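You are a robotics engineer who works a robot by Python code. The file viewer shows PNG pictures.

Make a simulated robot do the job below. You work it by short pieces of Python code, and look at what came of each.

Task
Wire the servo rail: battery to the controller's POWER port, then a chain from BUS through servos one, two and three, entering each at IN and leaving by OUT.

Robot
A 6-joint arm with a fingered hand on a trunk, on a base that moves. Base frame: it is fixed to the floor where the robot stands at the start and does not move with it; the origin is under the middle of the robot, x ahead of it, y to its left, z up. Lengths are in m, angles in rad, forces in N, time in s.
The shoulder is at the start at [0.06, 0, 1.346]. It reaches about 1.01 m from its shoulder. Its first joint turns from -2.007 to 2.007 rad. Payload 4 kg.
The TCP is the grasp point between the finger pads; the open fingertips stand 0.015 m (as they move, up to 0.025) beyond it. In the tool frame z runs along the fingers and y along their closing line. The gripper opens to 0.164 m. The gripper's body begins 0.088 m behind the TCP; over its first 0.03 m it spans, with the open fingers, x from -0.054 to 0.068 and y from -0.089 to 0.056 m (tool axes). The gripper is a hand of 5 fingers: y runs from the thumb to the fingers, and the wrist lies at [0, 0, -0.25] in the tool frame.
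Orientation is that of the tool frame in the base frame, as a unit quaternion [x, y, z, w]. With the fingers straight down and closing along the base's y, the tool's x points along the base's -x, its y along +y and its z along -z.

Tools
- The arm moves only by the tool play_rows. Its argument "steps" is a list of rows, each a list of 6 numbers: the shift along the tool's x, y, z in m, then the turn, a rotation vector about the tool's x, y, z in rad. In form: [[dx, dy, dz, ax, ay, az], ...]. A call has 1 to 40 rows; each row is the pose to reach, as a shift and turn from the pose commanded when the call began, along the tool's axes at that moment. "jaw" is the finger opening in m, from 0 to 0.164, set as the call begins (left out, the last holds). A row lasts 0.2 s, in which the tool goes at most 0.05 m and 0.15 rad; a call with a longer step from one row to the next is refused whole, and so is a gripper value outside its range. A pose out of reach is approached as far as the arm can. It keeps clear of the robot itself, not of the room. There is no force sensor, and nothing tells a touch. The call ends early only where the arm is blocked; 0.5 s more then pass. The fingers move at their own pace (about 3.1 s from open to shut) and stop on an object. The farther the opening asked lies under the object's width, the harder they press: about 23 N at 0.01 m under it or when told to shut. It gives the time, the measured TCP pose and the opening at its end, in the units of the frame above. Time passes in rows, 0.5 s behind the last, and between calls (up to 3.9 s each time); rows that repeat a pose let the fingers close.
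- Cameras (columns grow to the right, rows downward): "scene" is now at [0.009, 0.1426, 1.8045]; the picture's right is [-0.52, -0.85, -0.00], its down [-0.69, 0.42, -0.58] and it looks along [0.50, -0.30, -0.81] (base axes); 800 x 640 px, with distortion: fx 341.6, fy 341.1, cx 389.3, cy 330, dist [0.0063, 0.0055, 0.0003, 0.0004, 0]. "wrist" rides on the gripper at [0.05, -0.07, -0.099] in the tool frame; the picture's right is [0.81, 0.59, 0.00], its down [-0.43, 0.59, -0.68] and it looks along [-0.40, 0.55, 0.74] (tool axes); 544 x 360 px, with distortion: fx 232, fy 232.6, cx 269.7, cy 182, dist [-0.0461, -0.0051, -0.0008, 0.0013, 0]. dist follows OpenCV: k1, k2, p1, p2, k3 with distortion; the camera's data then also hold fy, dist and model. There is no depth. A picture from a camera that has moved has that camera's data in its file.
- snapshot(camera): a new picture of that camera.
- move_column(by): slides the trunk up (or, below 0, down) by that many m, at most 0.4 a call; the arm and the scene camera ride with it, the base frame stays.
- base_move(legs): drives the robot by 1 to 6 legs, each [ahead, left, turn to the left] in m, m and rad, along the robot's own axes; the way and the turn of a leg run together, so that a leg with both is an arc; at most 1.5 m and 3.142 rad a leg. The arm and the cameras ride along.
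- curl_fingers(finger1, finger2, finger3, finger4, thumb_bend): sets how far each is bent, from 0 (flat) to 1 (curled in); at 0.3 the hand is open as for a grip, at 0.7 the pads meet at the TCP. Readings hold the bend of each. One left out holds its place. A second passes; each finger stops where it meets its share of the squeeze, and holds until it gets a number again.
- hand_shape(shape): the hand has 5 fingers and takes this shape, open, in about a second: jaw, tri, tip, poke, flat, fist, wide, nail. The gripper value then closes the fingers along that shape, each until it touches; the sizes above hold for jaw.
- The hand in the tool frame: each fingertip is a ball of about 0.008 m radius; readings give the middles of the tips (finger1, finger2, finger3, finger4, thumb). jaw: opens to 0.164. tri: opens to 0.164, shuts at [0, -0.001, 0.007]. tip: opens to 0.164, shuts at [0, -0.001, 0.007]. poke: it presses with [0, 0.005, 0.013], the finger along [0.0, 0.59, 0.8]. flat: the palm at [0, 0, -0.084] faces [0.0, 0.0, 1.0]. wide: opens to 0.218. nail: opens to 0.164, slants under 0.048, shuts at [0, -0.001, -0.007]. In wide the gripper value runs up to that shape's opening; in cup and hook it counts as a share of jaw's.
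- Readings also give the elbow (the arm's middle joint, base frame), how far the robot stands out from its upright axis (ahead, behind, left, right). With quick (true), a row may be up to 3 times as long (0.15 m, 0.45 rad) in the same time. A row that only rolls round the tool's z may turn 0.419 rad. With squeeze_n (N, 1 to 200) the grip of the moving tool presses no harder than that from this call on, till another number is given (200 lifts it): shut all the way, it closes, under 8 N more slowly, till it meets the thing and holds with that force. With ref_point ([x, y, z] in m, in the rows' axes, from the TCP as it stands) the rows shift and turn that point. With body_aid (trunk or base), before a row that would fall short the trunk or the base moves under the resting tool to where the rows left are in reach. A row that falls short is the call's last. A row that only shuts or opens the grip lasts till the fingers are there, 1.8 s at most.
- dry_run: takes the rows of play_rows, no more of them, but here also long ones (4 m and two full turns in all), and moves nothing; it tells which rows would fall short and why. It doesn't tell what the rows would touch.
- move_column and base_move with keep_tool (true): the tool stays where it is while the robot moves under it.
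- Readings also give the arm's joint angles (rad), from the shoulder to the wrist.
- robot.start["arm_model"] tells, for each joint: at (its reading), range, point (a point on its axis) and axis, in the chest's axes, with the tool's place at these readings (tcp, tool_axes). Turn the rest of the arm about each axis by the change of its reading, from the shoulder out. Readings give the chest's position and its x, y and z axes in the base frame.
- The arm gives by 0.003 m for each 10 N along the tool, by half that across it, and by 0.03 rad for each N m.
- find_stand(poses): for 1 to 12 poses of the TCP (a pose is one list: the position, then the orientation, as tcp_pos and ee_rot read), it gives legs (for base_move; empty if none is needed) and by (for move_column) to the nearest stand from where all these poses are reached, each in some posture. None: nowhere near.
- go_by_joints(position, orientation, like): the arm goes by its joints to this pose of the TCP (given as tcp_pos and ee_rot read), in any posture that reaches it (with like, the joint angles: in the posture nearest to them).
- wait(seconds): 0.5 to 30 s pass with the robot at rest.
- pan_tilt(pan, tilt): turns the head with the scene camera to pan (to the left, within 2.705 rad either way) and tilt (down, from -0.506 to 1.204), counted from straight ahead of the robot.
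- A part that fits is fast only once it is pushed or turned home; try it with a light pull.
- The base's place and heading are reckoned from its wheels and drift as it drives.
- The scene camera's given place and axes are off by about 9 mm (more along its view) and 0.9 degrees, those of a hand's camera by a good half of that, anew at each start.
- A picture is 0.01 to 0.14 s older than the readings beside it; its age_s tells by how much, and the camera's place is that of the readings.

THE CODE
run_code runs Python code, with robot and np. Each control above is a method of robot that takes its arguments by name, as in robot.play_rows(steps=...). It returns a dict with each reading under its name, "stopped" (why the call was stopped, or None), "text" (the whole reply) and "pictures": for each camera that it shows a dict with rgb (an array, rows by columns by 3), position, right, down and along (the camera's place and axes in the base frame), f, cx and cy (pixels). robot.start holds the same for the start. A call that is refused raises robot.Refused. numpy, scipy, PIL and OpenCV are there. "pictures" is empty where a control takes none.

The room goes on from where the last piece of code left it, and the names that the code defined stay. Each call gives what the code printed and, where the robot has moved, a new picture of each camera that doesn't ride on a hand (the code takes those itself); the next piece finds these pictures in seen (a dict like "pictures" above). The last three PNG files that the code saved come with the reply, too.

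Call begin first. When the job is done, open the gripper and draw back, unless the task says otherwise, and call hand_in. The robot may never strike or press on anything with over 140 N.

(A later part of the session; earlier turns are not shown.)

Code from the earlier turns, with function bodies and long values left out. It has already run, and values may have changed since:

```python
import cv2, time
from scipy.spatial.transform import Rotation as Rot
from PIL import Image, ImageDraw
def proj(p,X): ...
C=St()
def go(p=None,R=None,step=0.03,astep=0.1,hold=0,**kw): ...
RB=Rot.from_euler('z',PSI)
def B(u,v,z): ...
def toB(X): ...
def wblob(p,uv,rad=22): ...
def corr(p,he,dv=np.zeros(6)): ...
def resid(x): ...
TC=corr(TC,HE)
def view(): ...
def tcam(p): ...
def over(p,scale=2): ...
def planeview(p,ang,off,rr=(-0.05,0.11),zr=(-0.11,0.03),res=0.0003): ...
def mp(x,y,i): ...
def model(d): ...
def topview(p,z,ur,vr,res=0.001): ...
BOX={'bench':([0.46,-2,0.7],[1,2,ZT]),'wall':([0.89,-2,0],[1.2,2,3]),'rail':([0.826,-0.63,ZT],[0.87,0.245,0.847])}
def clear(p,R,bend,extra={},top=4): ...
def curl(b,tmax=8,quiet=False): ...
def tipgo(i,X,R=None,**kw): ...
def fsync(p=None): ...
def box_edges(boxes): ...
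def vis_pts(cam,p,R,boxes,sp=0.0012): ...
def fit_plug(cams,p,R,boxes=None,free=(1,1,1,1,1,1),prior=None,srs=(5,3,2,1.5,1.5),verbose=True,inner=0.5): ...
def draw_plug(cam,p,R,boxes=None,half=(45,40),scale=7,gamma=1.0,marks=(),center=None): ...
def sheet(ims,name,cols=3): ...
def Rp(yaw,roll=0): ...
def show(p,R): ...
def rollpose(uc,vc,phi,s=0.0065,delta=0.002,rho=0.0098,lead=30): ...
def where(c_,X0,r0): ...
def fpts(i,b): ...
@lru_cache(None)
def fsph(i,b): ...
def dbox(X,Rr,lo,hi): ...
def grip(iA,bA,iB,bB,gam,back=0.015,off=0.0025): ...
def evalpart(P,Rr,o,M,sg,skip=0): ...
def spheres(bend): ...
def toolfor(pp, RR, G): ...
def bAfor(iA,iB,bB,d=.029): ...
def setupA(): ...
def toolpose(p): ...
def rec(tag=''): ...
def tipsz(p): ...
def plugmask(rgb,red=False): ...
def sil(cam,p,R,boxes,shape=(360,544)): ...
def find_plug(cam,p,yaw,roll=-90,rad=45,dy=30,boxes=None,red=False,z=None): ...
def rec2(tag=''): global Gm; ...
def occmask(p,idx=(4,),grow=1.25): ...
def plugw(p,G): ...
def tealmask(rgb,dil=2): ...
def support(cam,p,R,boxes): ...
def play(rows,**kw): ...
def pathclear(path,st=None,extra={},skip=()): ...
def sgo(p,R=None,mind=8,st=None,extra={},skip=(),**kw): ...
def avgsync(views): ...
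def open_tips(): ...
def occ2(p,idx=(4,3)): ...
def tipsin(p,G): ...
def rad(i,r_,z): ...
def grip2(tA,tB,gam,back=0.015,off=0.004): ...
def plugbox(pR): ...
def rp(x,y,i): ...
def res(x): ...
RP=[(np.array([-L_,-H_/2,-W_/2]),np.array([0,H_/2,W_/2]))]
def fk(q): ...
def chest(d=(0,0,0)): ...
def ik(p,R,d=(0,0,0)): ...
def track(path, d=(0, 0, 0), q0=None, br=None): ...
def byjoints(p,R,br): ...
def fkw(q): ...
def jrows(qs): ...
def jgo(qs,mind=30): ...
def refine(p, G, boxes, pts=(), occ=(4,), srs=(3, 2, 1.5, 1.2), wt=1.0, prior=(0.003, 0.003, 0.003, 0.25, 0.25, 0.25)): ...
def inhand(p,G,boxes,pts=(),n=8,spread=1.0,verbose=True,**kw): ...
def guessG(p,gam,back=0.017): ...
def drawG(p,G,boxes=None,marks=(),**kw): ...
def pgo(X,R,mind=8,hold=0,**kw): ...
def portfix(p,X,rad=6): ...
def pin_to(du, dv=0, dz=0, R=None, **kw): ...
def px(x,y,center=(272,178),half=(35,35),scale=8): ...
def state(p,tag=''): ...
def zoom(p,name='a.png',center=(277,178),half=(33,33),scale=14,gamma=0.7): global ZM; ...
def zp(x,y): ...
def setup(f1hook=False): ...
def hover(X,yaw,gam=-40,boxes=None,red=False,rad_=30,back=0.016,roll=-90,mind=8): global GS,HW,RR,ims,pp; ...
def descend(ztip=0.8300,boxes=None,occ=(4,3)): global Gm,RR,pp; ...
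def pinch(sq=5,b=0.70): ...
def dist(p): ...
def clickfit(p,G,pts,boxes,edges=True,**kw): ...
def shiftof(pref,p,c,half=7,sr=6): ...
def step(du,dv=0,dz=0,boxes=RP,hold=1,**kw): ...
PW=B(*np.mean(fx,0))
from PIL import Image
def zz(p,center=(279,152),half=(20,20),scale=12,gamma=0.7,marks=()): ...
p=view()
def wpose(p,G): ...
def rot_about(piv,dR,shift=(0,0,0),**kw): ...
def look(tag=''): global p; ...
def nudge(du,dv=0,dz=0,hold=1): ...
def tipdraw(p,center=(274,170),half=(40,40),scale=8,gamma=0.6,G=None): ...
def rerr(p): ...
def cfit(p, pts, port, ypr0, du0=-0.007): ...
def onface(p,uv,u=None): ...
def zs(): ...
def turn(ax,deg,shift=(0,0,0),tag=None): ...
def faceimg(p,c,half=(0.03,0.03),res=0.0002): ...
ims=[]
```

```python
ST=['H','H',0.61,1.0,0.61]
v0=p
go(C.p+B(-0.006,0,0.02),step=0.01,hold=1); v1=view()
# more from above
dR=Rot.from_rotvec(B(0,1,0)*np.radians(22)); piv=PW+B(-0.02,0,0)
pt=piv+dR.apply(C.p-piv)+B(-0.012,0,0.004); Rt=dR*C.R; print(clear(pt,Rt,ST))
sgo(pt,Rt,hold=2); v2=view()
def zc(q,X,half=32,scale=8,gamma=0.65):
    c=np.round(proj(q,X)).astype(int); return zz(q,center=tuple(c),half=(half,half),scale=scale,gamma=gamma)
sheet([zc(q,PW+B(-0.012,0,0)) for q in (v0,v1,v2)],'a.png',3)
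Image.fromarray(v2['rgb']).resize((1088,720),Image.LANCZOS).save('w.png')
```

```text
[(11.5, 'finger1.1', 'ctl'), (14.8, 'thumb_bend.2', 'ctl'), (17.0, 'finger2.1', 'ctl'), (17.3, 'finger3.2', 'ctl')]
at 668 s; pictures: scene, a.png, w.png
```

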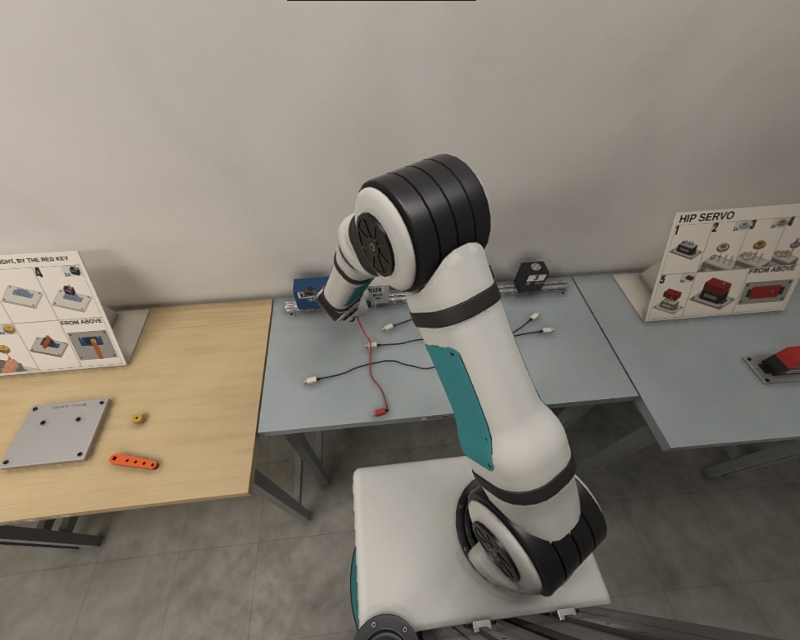

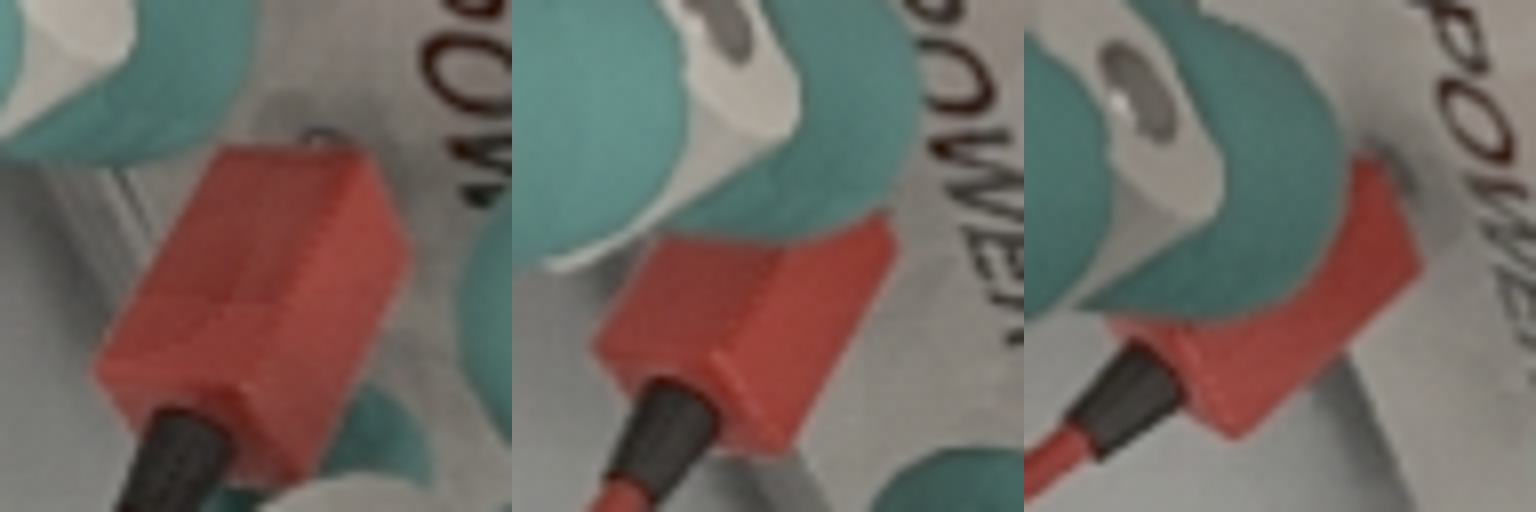

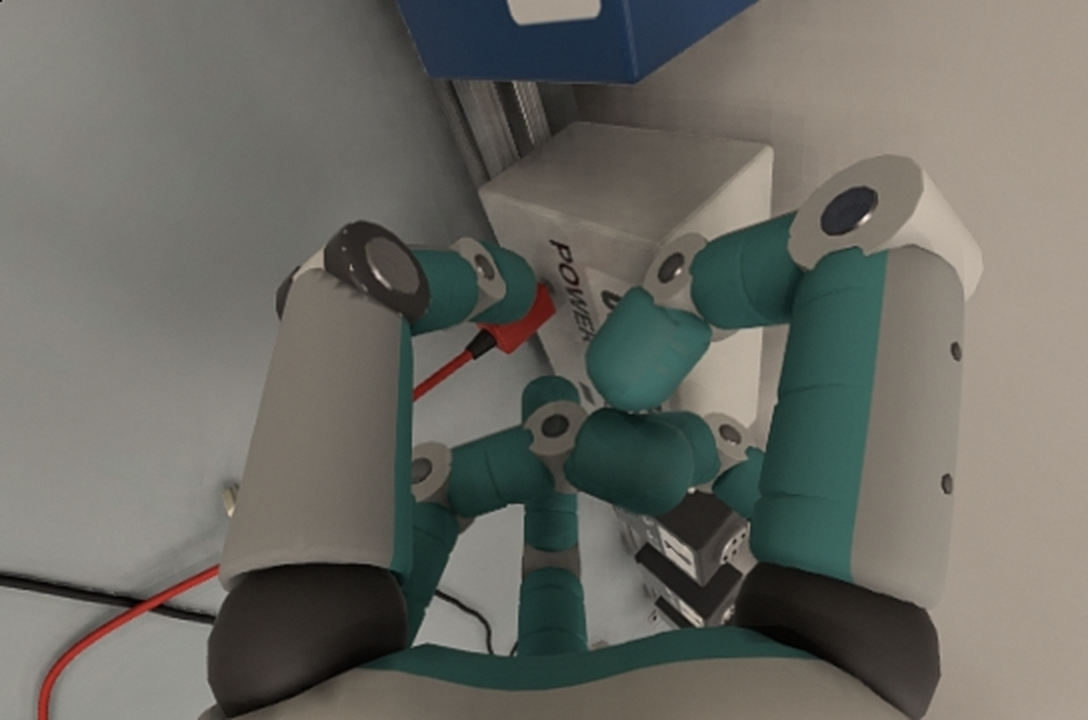

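```python
print(BOX)
def campose(cam,R): return np.array(cam)-R.apply(TC['position'])
def pixof(pt,Rt,X): return proj(TC,Rt.inv().apply(X-pt))
best=[]
for rv in np.random.RandomState(0).randn(400,3)*0.3:
    Rt=Rot.from_rotvec(rv)*Rot.from_rotvec(B(0,0.35,0))*C.R
    for dv in (0.0,0.03,0.06):
        for h in (0.16,0.19):
            pt=campose(PW+B(-0.008,dv,h),Rt); uv=pixof(pt,Rt,PW)
            if not(60<uv[0]<330 and 25<uv[1]<100): continue
            cl=clear(pt,Rt,ST)[0]
            if cl[0]>12: best.append(((Rt*C.R.inv()).magnitude()+h*5+dv*2,pt,Rt,uv,cl,dv,h))
best.sort(key=lambda b:b[0]); print([(round(b[0],2),b[3].round(),b[4:]) for b in best[:5]])
```

```text
{'bench': ([0.46, -2, 0.7], [1, 2, 0.8205]), 'wall': ([0.89, -2, 0], [1.2, 2, 3]), 'rail': ([0.826, -0.63, 0.8205], [0.87, 0.245, 0.847]), 'bat': ([0.816, 0.0985, 0.845], [0.872, 0.20049999999999998, 0.92]), 'ctl': ([0.816, -0.064, 0.845], [0.872, 0.07, 0.92]), 's2': ([0.816, -0.203, 0.845], [0.872, -0.133, 0.92]), 's1': ([0.816, -0.363, 0.845], [0.872, -0.29300000000000004, 0.92]), 's3': ([0.816, -0.53, 0.845], [0.872, -0.45999999999999996, 0.92])}
[(1.06, array([105.,  55.]), ((12.2, 'finger1.0', 'wall'), 0.0, 0.19)), (1.07, array([104.,  34.]), ((15.3, 'finger1.0', 'wall'), 0.0, 0.19)), (1.07, array([91., 66.]), ((12.8, 'finger1.0', 'wall'), 0.0, 0.19)), (1.07, array([91., 31.]), ((16.7, 'finger1.0', 'wall'), 0.0, 0.19)), (1.07, array([64., 27.]), ((14.1, 'finger1.0', 'wall'), 0.03, 0.16))]
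at 668 s; pictures: none, as the robot has not moved
```

```python
_,pt,Rt,*_=best[1]
sgo(C.p+B(-0.015,0,0.05)); sgo(pt,Rt,hold=2); v3=view()
Image.fromarray(v3['rgb']).resize((1088,720),Image.LANCZOS).save('w.png')
Image.fromarray(zc(v3,PW+B(-0.012,0,0),half=30,scale=14)).save('a.png'); print(toB(v3['position']-PW), np.round(proj(v3,PW+B(-0.012,0,0))))
```

```text
[-0.0079 -0.004   0.1907] [83. 38.]
at 670 s; pictures: scene, w.png, a.png
```

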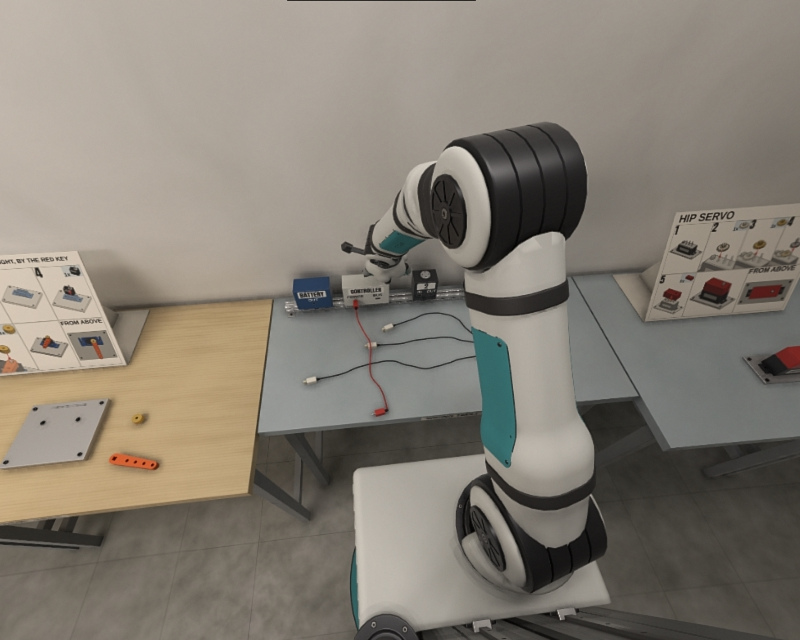

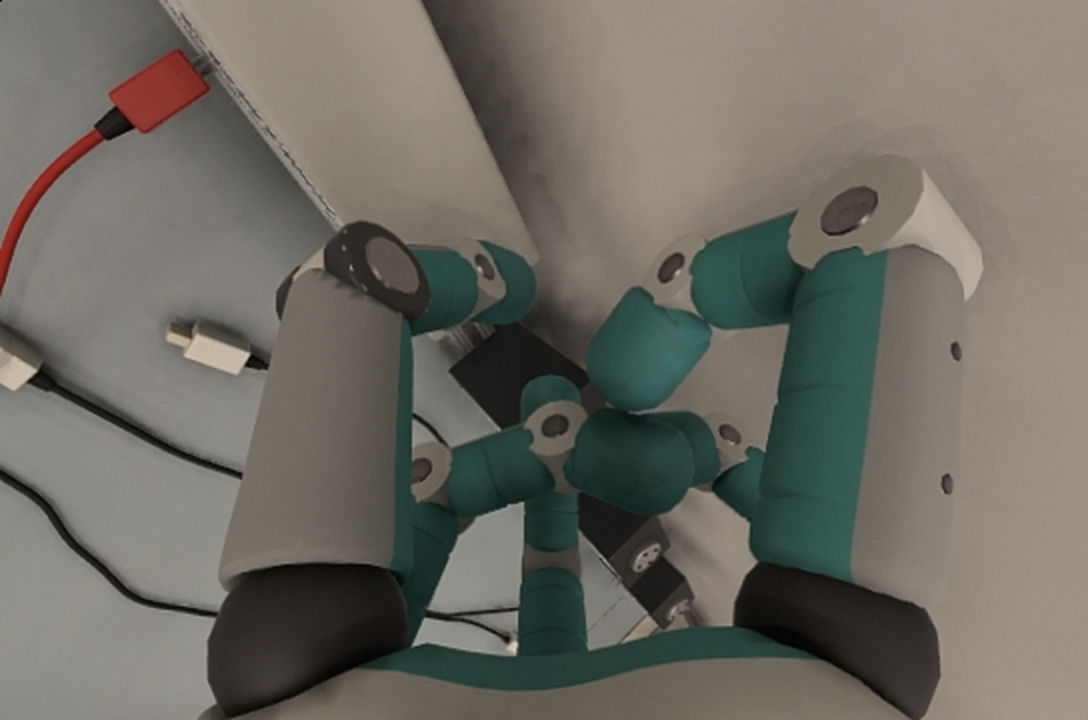

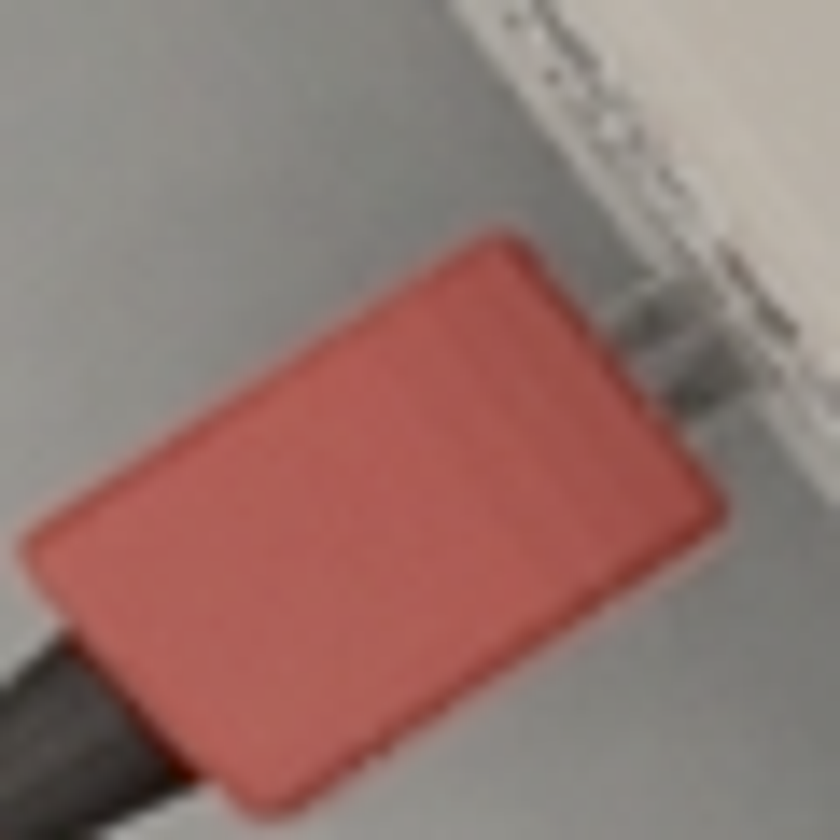

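```python
def planeimg(p,c,half=(0.03,0.03),res=0.0001,gamma=0.7):
    # horizontal plane through c: up = +u, left = +v
    a=np.arange(-half[0],half[0],res); b=np.arange(-half[1],half[1],res); A,Bz=np.meshgrid(a,b)
    cb=toB(c); P=RB.apply(np.c_[cb[0]-Bz.ravel(),cb[1]-A.ravel(),np.full(A.size,cb[2])]); uv=proj(p,P).reshape(A.shape+(2,)).astype(np.float32)
    return (255*(cv2.remap(p['rgb'],uv[...,0],uv[...,1],cv2.INTER_CUBIC)/255.)**gamma).astype(np.uint8)
im=Image.fromarray(planeimg(v3,PW+B(-0.015,0,0.0065),(0.02,0.025),0.00005)); d=ImageDraw.Draw(im)
for k in range(-40,11,5): y=(0.025-(k*1e-3+0.015))/0.00005; d.line([(0,y),(30,y)],fill=(255,255,0)); d.text((34,y-5),str(k),fill=(255,255,0))
im.save('a.png')
for q in (v0,v1,v2):
    q['occ']=occ2(q,(4,3))
    X,R=fit_plug([q],PW+B(-0.005,0,0),Rp(0,-90),boxes=RP,free=(1,1,1,1,1,1),verbose=False,srs=(4,3,2,1.5),prior=[.003,.003,.003,.15,.15,.15])[:2]
    print((toB(X-PW)*1e3).round(1),(RB.inv()*R).as_euler('ZYX',degrees=True).round(1))
```

```text
[-5.1 -0.5  1.8] [ -2.2   3.  -95. ]
[-6.   4.   3.4] [  9.5  -6.1 -93.3]
[-4.   2.5  2.8] [  4.3  -2.4 -92.3]
at 670 s; pictures: a.png
```

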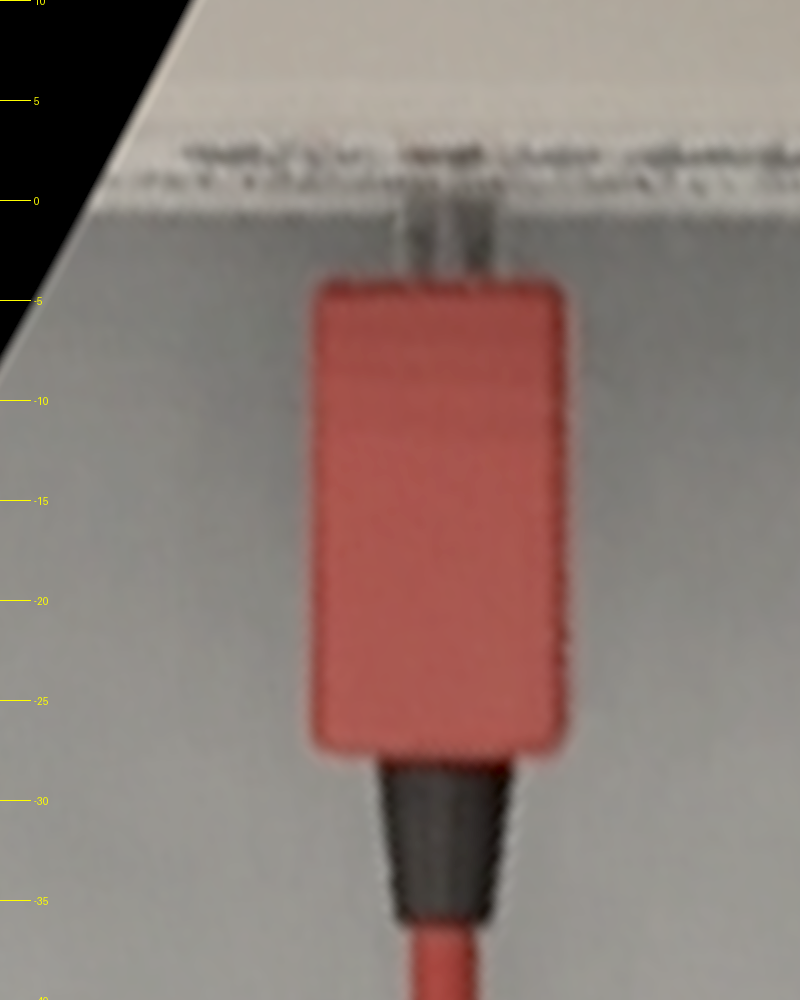

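```python
RP=[(np.array([-0.024,-0.0065,-0.0065]),np.array([0,0.0065,0.0065]))]; Lr,Hy,Hz=0.024,0.0065,0.0065
Xp=PW+B(-0.0042,-0.001,0.001)
GB=grip2(rad(2,0.011,0.007),rad(4,0.011,0.007),-26,back=0.0315,off=0.0)
print(GB)
pt,Rt=toolfor(Xp,Rp(0,-90),GB); print(clear(pt,Rt,ST),toB(Rt.apply([0,0,1])),np.degrees((Rt*v0['Rt'].inv()).magnitude()))
C.r=robot.curl_fingers(finger3=0.62,thumb_bend=0.62)
sgo(pt+B(-0.03,0,0.09),Rt); sgo(pt+B(-0.008,0,0.025),Rt); sgo(pt+B(-0.006,0,0.0),Rt,step=0.01,hold=2); p=view(); p['occ']=occ2(p,(4,3))
X,R=fit_plug([p],Xp,Rp(0,-90),boxes=RP,free=(0,1,1,0,0,0),verbose=False,srs=(4,3,2,1.5),prior=[.003,.003,.003,.15,.15,.15])
print((toB(X-PW)*1e3).round(1)); state(p)
Image.fromarray(draw_plug(p,X,R,boxes=RP,scale=10,gamma=0.7,marks=[PW])).save('a.png')
```

```text
(array([0.0099, 0.0032, 0.0353]), array([[ 0.4169, -0.8548,  0.309 ],
       [ 0.1355, -0.2777, -0.9511],
       [ 0.8988,  0.4384,  0.    ]]), np.float64(-1.0))
[(29.8, 'finger3.2', 'ctl'), (29.8, 'thumb_bend.2', 'ctl'), (36.1, 'finger4.0', 'bench'), (36.3, 'finger1.1', 'ctl')] [ 0.8988 -0.     -0.4384] 5.988560170897428
[-4.3 -0.3  0.5]
 err [ 0.9 -0.4 -0.7] tips [[-14.9, 19.7, 6.0], [0.6, -20.1, 2.9]]
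at 675 s; pictures: scene, a.png
```

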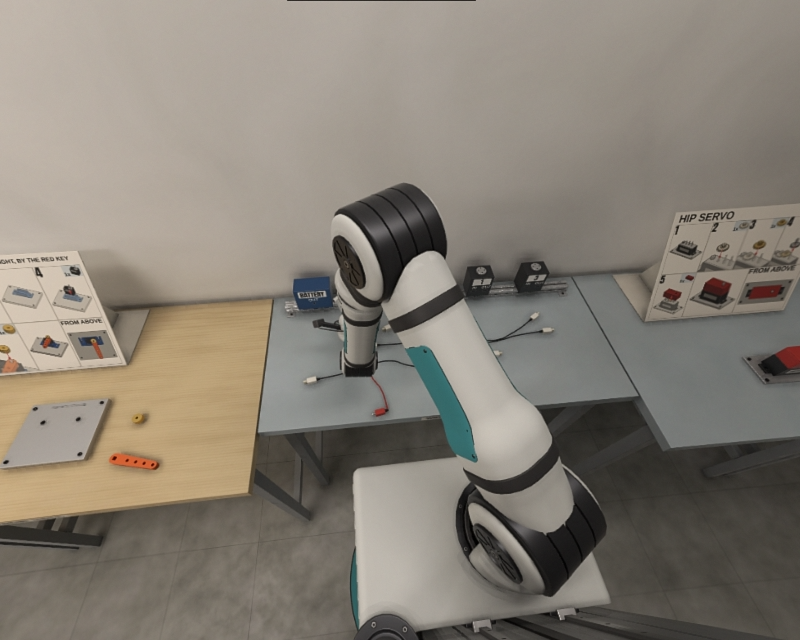

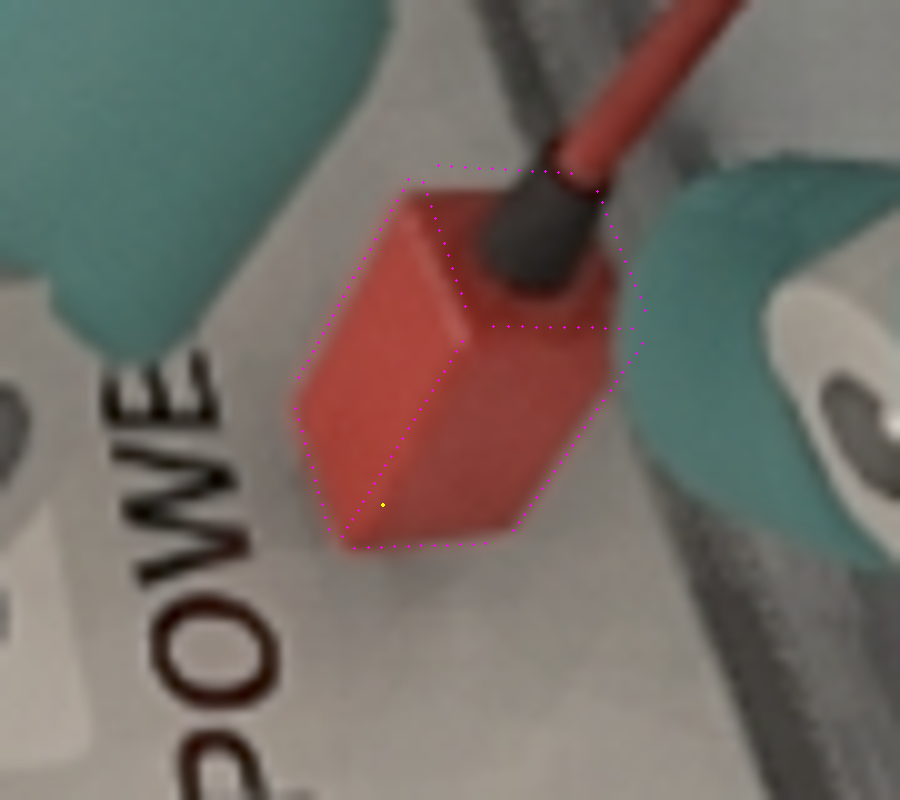

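```python
play([(C.p,C.R)],squeeze_n=60); C.r=robot.curl_fingers(finger3=0.68,thumb_bend=0.67); C.r=robot.wait(seconds=0.5); p=view(); p['occ']=occ2(p,(4,3)); state(p); print(C.r['bend'],dist(p))
X,R=fit_plug([p],X,Rp(0,-90),boxes=RP,free=(1,1,1,0,1,0),verbose=False,srs=(4,3,2,1.5),prior=[.002,.002,.002,.15,.15,.15])
print((toB(X-PW)*1e3).round(1),(RB.inv()*R).as_euler('ZYX',degrees=True).round(1))
def tipsrel(p,X): return (toB(p['pt']+p['Rt'].apply(p['tips'][[2,4]])-X)*1e3).round(1).tolist()
print(tipsrel(p,X))
sheet([draw_plug(p,X,R,boxes=RP,scale=7,gamma=0.7,marks=[PW],half=(45,45))],'a.png',1)
```

```text
err [ 1.  -0.4 -0.6] tips [[-6.8, 10.3, 6.8], [0.1, -12.4, 4.9]]
[0.75, 0.76, 0.68, 1.0, 0.69] 23.8014705428047
[-0.7 -2.3 -1.5] [ -0.    1.1 -90.1]
[[-40.0, -11.3, 1.7], [-41.8, 12.4, 2.2]]
at 677 s; pictures: scene, a.png
```

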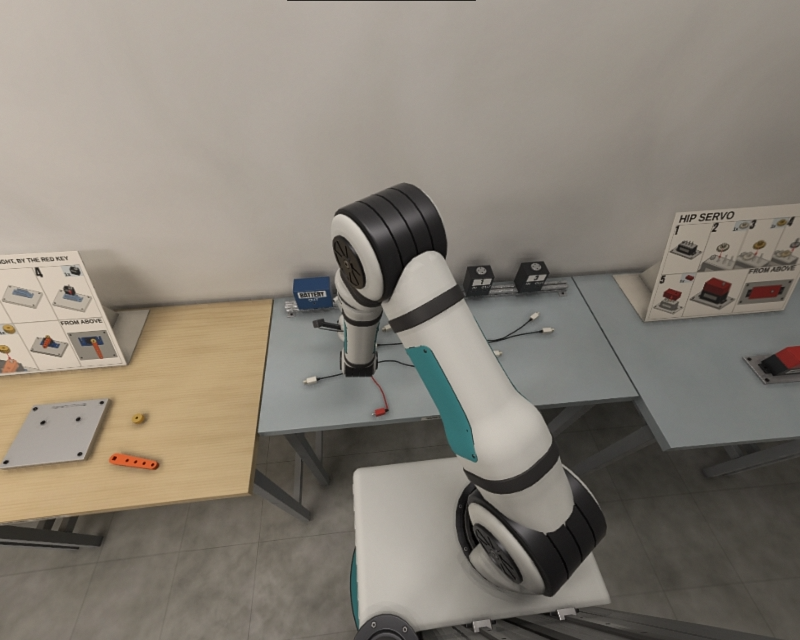

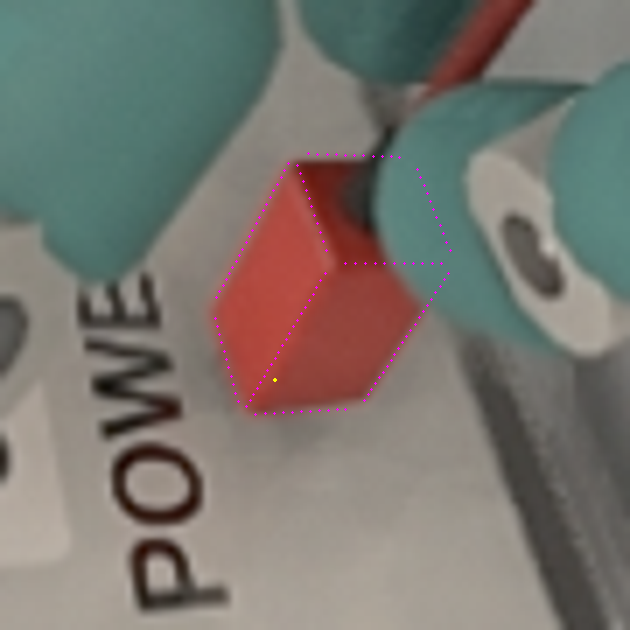

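```python
ims=[]; X0=PW+B(-0.0027,-0.0013,-0.0004)
C.r=robot.curl_fingers(finger3=0.695,thumb_bend=0.685); 
def look2(tag=''):
    global p
    p=view(); e=((p['pt']+p['pm'])/2-C.p); print(tag,'err',toB(e*1e3).round(1),'tips',tipsrel(p,X0),C.r['bend'][2::2])
    ims.append(zz(p,center=(292,145),half=(36,36),scale=6)); return p
def push(du,dv=0,dz=0,hold=1):
    go(C.p+B(du,dv,dz)*1e-3,step=0.003,hold=hold); return look2((du,dv,dz))
look2(); push(4,0.3,-0.5); push(3); push(3); push(2); push(2)
sheet(ims,'a.png',3)
```

```text
err [ 0.9 -0.4 -0.6] tips [[-38.4, -10.3, 0.2], [-40.3, 8.7, 1.7]] [0.69, 0.7]
(4, 0.3, -0.5) err [ 1.1 -0.8 -0.5] tips [[-35.2, -11.2, 2.4], [-38.4, 6.9, 4.6]] [0.69, 0.67]
(3, 0, 0) err [-3.4 -0.7 -0.8] tips [[-34.3, -9.4, -1.4], [-37.4, 5.7, 2.7]] [0.68, 0.7]
(3, 0, 0) err [-0.6 -1.1 -0.1] tips [[-26.8, -16.0, 4.8], [-31.4, 14.0, 1.3]] [0.66, 0.68]
(2, 0, 0) err [-1.4  0.4  0.6] tips [[-31.4, -7.7, -4.7], [-31.9, 7.2, 4.3]] [0.67, 0.69]
(2, 0, 0) err [-2.9 -0.4 -0.7] tips [[-31.0, -7.6, -6.4], [-31.2, 6.7, 2.3]] [0.68, 0.68]
at 686 s; pictures: scene, a.png
```

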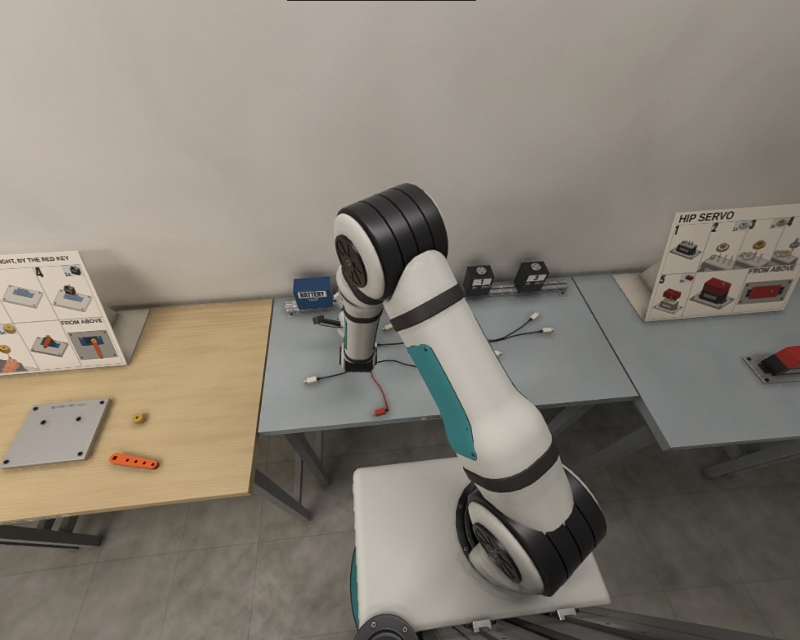

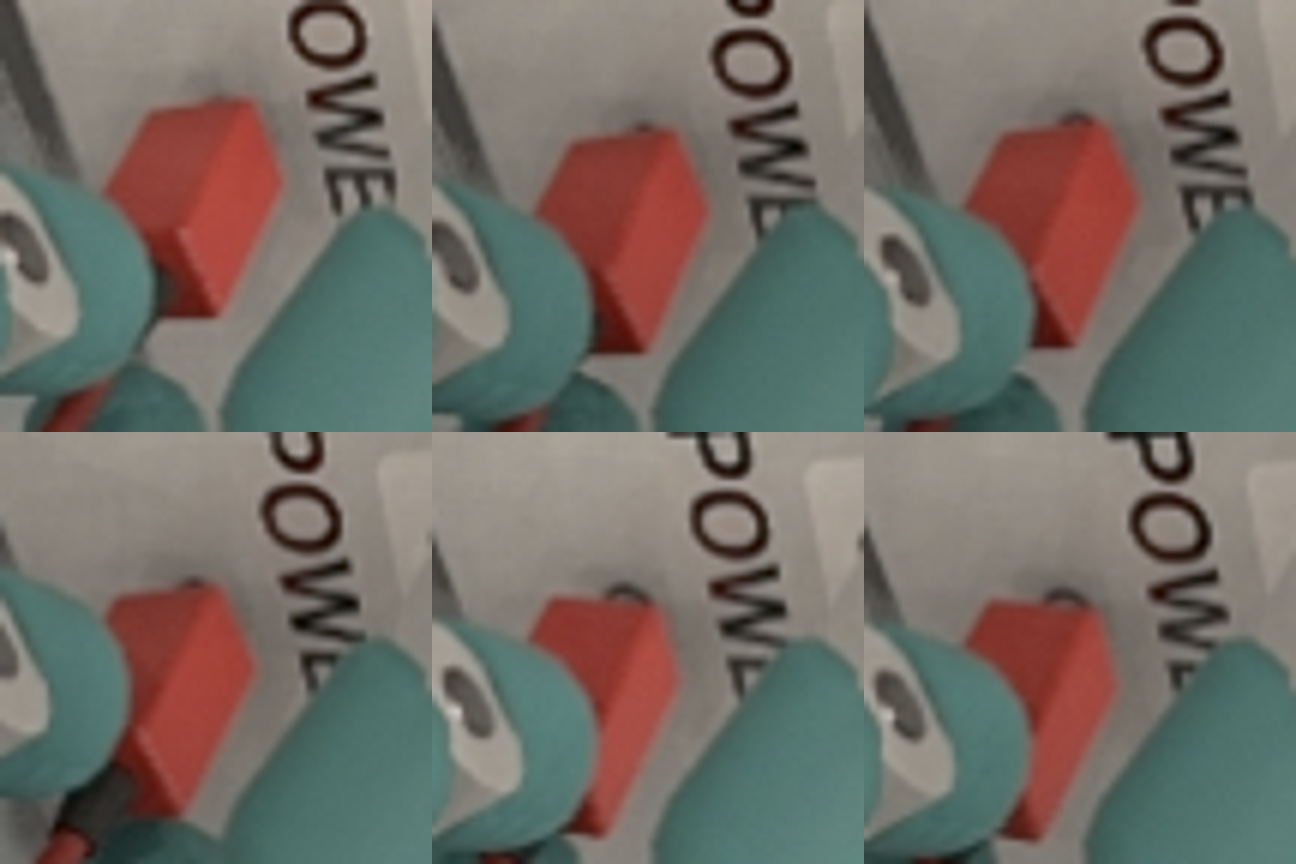

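```python
ims=[]
for k in range(3):
    C.r=robot.wait(seconds=0.5); look2('w')
print(C.r['text'][:600])
sheet(ims,'a.png',3)
```

```text
w err [-2.8 -0.4 -0.7] tips [[-30.9, -7.5, -6.4], [-31.1, 6.7, 2.3]] [0.68, 0.68]
w err [-2.8 -0.4 -0.8] tips [[-30.9, -7.5, -6.4], [-31.1, 6.7, 2.2]] [0.68, 0.68]
w err [-2.8 -0.4 -0.8] tips [[-30.9, -7.6, -6.4], [-31.1, 6.6, 2.2]] [0.68, 0.68]
time_s: 687.8
tcp_pos: [0.7805, -0.0394, 0.8755]
ee_rot: [0.846, 0.093, 0.515, 0.107]
gripper_width: 0.0286
shape: fingers
bend: [0.75, 0.76, 0.68, 1.0, 0.68]
fingertips: [[0.0265, -0.0084, -0.0318], [0.0144, 0.0215, -0.0322], [-0.0123, 0.0041, 0.007], [0.0198, 0.0065, -0.0473], [-0.0006, -0.0071, 0.003]]
joint angles: [-0.51, 0.826, 0.0, 2.121, 0.574, -0.942, 1.143]
elbow: [0.4519, -0.0665, 1.3795]
trunk travel left (down, up): [-0.691, 0.299]
robot x, y, heading: [0.134, -0.1813, -0.088]
stands out: [0.651, 0.333, 0.317, 0.314]
chest position: [0.1303, -0.1761, 1.1651]
chest axes: [[0.9959,
at 688 s; pictures: scene, a.png
```

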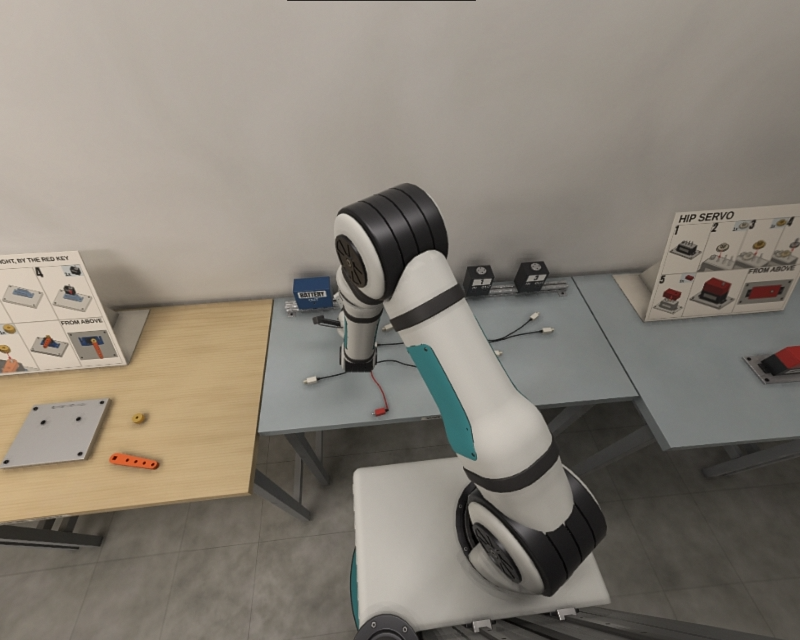

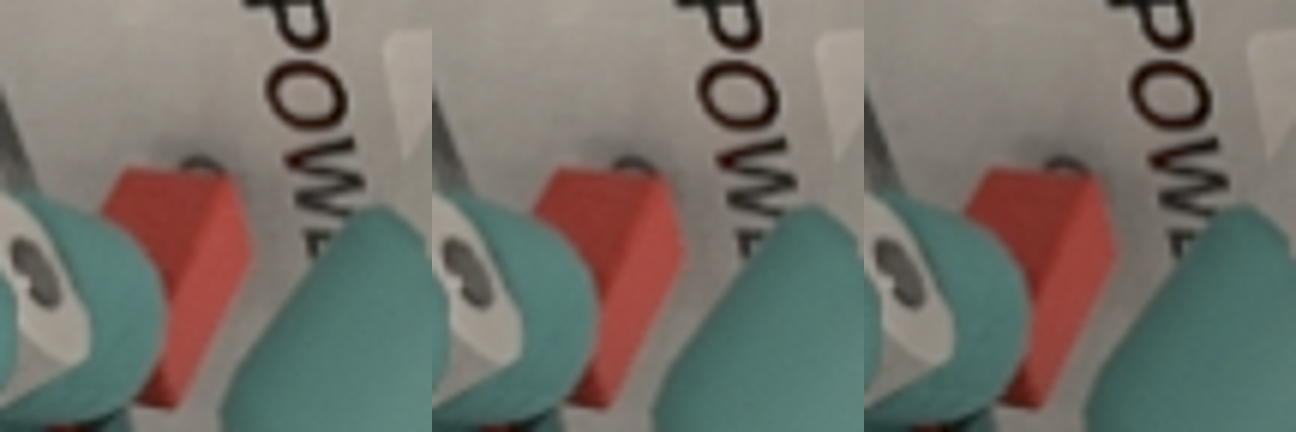

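```python
ims=[]
push(-4.5); play([(C.p,C.R)],squeeze_n=15); C.r=robot.curl_fingers(finger3=0.58,thumb_bend=0.58); look2('open')
sheet(ims,'a.png',2)
def triG(gam,back,zt=0.007,y0=0.0):
    # plug frame in the tool: x forward, z towards the thumb; the axis crosses the tips' plane at (0,y0)
    g=np.radians(gam); f=np.array([np.sin(g),0,np.cos(g)]); n=np.array([0,-1.,0]); y=np.cross(n,f)
    return np.array([0,y0,zt])+f*back,np.c_[f,y,n]
for gam in (10,15,20,25):
    G=triG(gam,0.020); pt,Rt=toolfor(X0+B(0.003,0,0),Rp(0,-90),G)
    print(gam,clear(pt,Rt,['H',0.66,0.66,1.0,0.66]),clear(pt,Rt,['H',0.6,0.6,1.0,0.6])[:2],track([(C.p,C.R),(pt,Rt)],br=1))
```

```text
(-4.5, 0, 0) err [-0.3 -0.1  1. ] tips [[-33.3, -7.1, -3.5], [-33.5, 7.1, 5.2]] [0.68, 0.68]
open err [ 0.6 -0.8  0.2] tips [[-31.1, -25.8, -1.6], [-33.8, 28.1, -2.9]] [0.62, 0.57]
10 [(10.0, 'finger2.2', 'ctl'), (11.6, 'thumb_bend.2', 'ctl'), (12.0, 'palm', 'bench'), (13.2, 'finger3.2', 'ctl')] [(8.6, 'finger2.2', 'ctl'), (11.6, 'thumb_bend.2', 'ctl')] start [-0.51  0.83  0.    2.13  0.57 -0.96  1.15] end [-0.52  1.03  0.    2.04  0.53 -1.34  1.54] margins [1.43 1.14 0.44 2.29 0.08 1.47] min|q6| 0.96
15 [(9.2, 'finger2.2', 'ctl'), (11.6, 'thumb_bend.2', 'ctl'), (14.0, 'finger3.2', 'ctl'), (21.6, 'palm', 'bench')] [(7.1, 'finger2.2', 'ctl'), (11.6, 'thumb_bend.2', 'ctl')] start [-0.51  0.83  0.    2.13  0.57 -0.96  1.15] end [-0.52  0.97  0.    2.07  0.54 -1.22  1.52] margins [1.44 1.14 0.44 2.29 0.19 1.48] min|q6| 0.96
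20 [(8.4, 'finger2.2', 'ctl'), (11.6, 'thumb_bend.2', 'ctl'), (14.8, 'finger3.2', 'ctl'), (24.5, 'finger1.1', 'ctl')] [(5.7, 'finger2.2', 'ctl'), (11.6, 'thumb_bend.2', 'ctl')] start [-0.51  0.83  0.    2.13  0.57 -0.96  1.15] end [-0.51  0.91  0.    2.09  0.54 -1.1   1.49] margins [1.44 1.14 0.44 2.29 0.32 1.51] min|q6| 0.96
25 [(7.6, 'finger2.2', 'ctl'), (11.6, 'thumb_bend.2', 'ctl'), (15.6, 'finger3.2', 'ctl'), (19.9, 'finger1.1', 'ctl')] [(4.3, 'finger2.2', 'ctl'), (11.6, 'thumb_bend.2', 'ctl')] start [-0.51  0.83  0.    2.13  0.57 -0.96  1.15] end [-0.5   0.86  0.    2.09  0.55 -0.97  1.46] margins [1.44 1.14 0.44 2.29 0.44 1.54] min|q6| 0.96
at 690 s; pictures: scene, a.png
```

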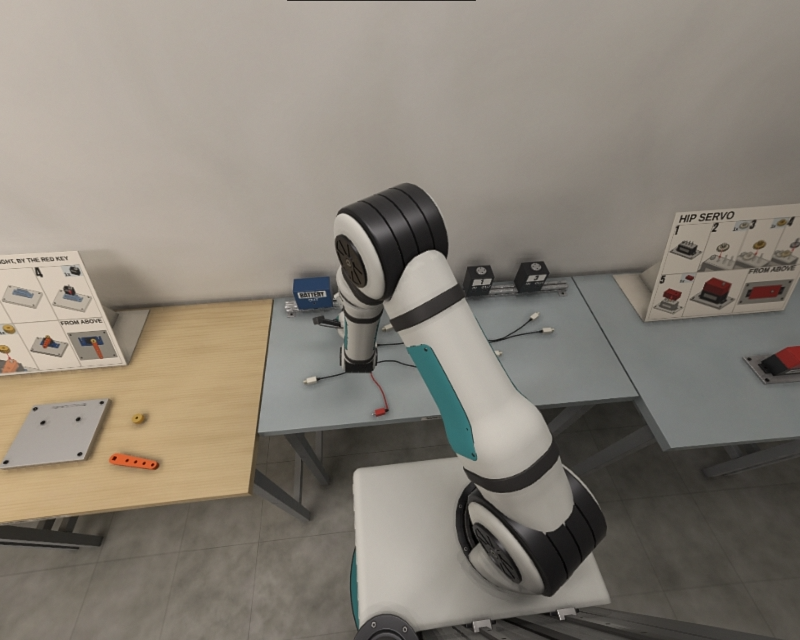

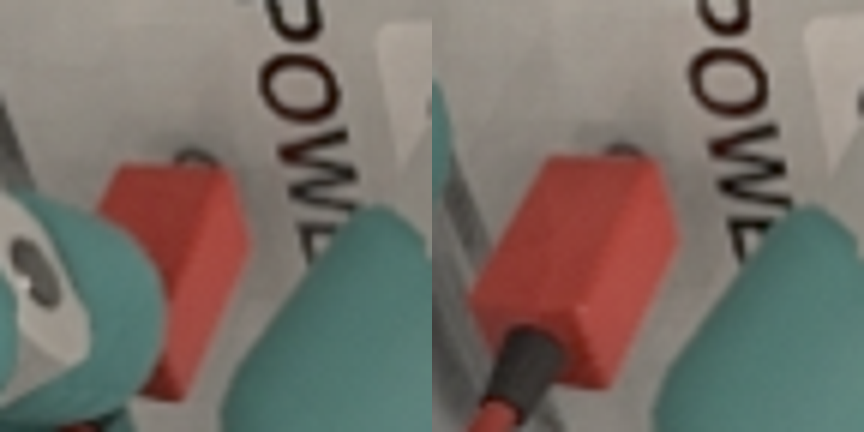

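```python
ims=[]
go(C.p+B(-0.006,0,0.004)); curl([None,0.58,0.58,None,0.58]); ST=['H',0.58,0.58,1.0,0.58]
G=triG(13,0.0205); pt,Rt=toolfor(X0+B(-0.001,0,0),Rp(0,-90),G)
sgo(pt+B(-0.012,0,0.002),Rt,astep=0.06,hold=1); look2('pre')
Image.fromarray(p['rgb']).resize((1088,720),Image.LANCZOS).save('w.png')
p['occ']=occ2(p,(4,))
X,R=fit_plug([p],X0,Rp(0,-90),boxes=RP,free=(1,1,1,0,0,0),verbose=False,srs=(4,3,2,1.5),prior=[.001,.002,.002,.15,.15,.15])
print((toB(X-PW)*1e3).round(1)); Image.fromarray(draw_plug(p,X,R,boxes=RP,scale=8,gamma=0.7,marks=[PW])).save('a.png')
```

```text
t 697.3 bend [0.75, 0.57, 0.57, 1.0, 0.57] tips [[0.0265, -0.0084, -0.0318], [0.0202, 0.0279, 0.006], [-0.0198, 0.0271, 0.0069], [0.0198, 0.0065, -0.0473], [-0.0002, -0.0311, 0.0041]]
pre err [-0.3 -0.9 -0.6] tips [[-38.2, -28.2, -18.0], [-36.1, 29.9, 2.0]] [0.57, 0.57]
[-2.1 -2.5 -0.5]
at 699 s; pictures: scene, w.png, a.png
```

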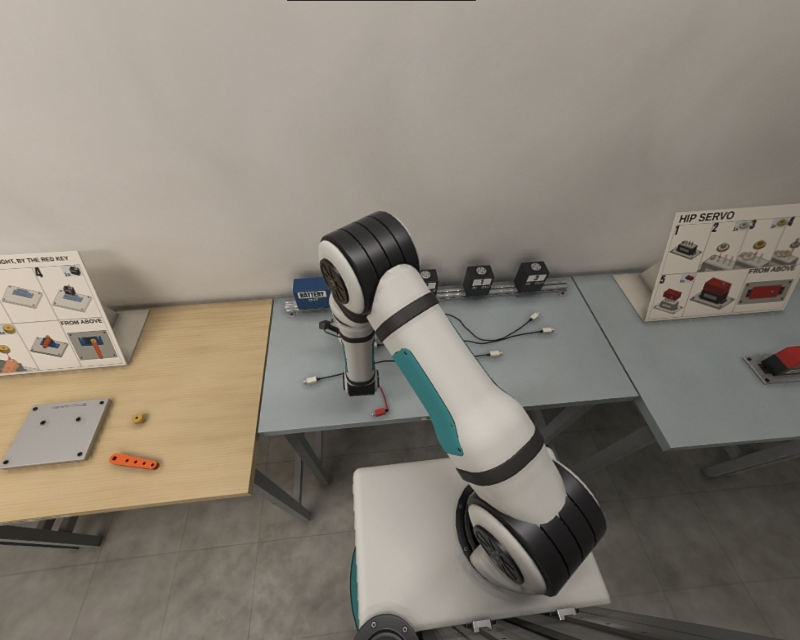

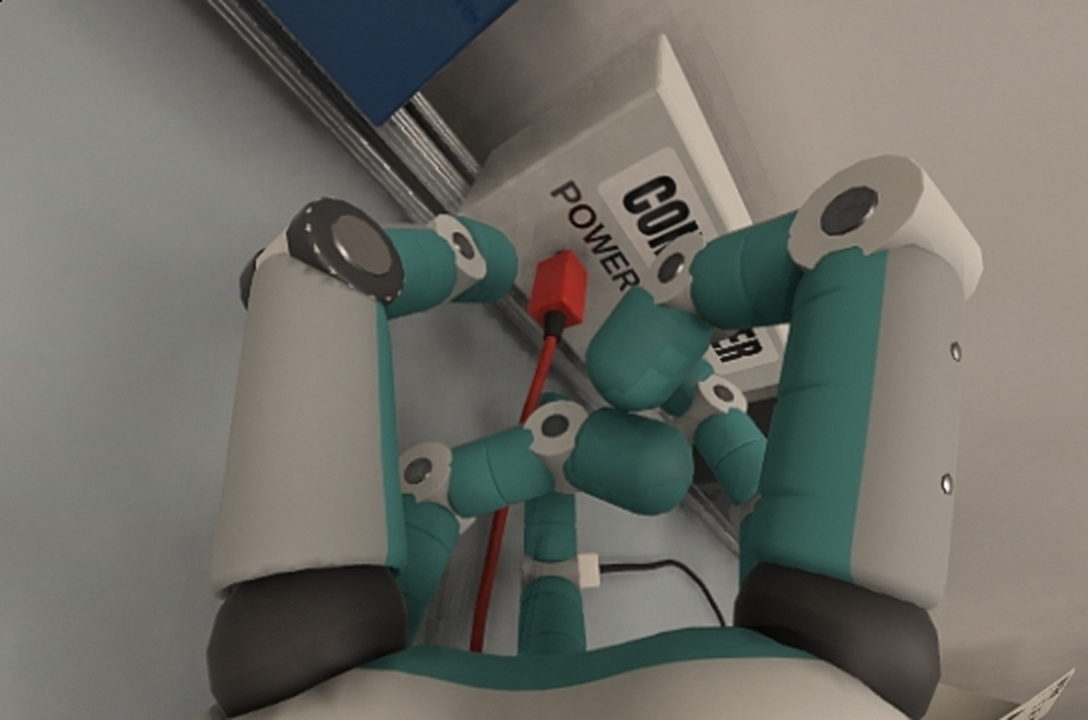

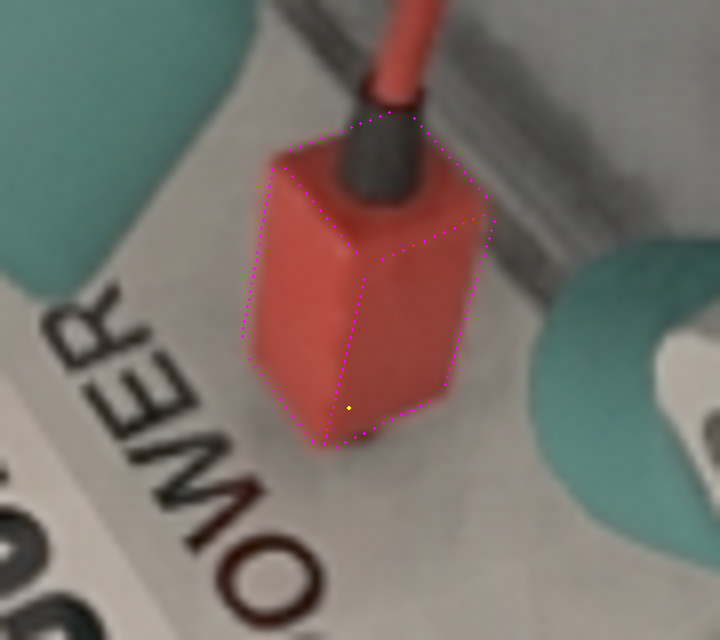

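```python
ims=[]; X0=PW+B(-0.0037,-0.0018,0.0)
G=triG(13,0.0195,y0=-0.001); pt,Rt=toolfor(X0,Rp(0,-90),G)
e=(p['pt']+p['pm'])/2-C.p
go(pt-e*0.7,Rt,step=0.006,hold=1)
def tipsrel(p,X): return (toB(p['pt']+p['Rt'].apply(p['tips'][[1,2,4]])-X)*1e3).round(1).tolist()
def look2(tag=''):
    global p
    p=view(); e=((p['pt']+p['pm'])/2-C.p); print(tag,'err',toB(e*1e3).round(1),'tips',tipsrel(p,X0),[C.r['bend'][i] for i in (1,2,4)])
    ims.append(zz(p,center=(278,160),half=(40,40),scale=6)); return p
play([(C.p,C.R)],squeeze_n=20); C.r=robot.curl_fingers(finger2=0.64,finger3=0.64,thumb_bend=0.645); look2('near')
C.r=robot.curl_fingers(finger2=0.71,finger3=0.71,thumb_bend=0.70); look2('closed'); C.r=robot.wait(seconds=0.6); look2('w')
sheet(ims,'a.png',3)
```

```text
near err [-0.9 -0.9  0.3] tips [[-17.8, -19.1, 12.4], [-23.8, -18.9, -11.0], [-20.5, 17.9, 1.5]] [0.64, 0.64, 0.64]
closed err [-1.9  0.3  0.3] tips [[-15.2, -14.9, 6.8], [-20.2, -15.6, -8.0], [-19.9, 8.8, -0.6]] [0.64, 0.65, 0.7]
w err [-1.6 -0.2  0.3] tips [[-16.2, -14.8, 7.3], [-19.7, -14.2, -8.6], [-19.4, 9.7, -0.4]] [0.64, 0.65, 0.69]
at 704 s; pictures: scene, a.png
```

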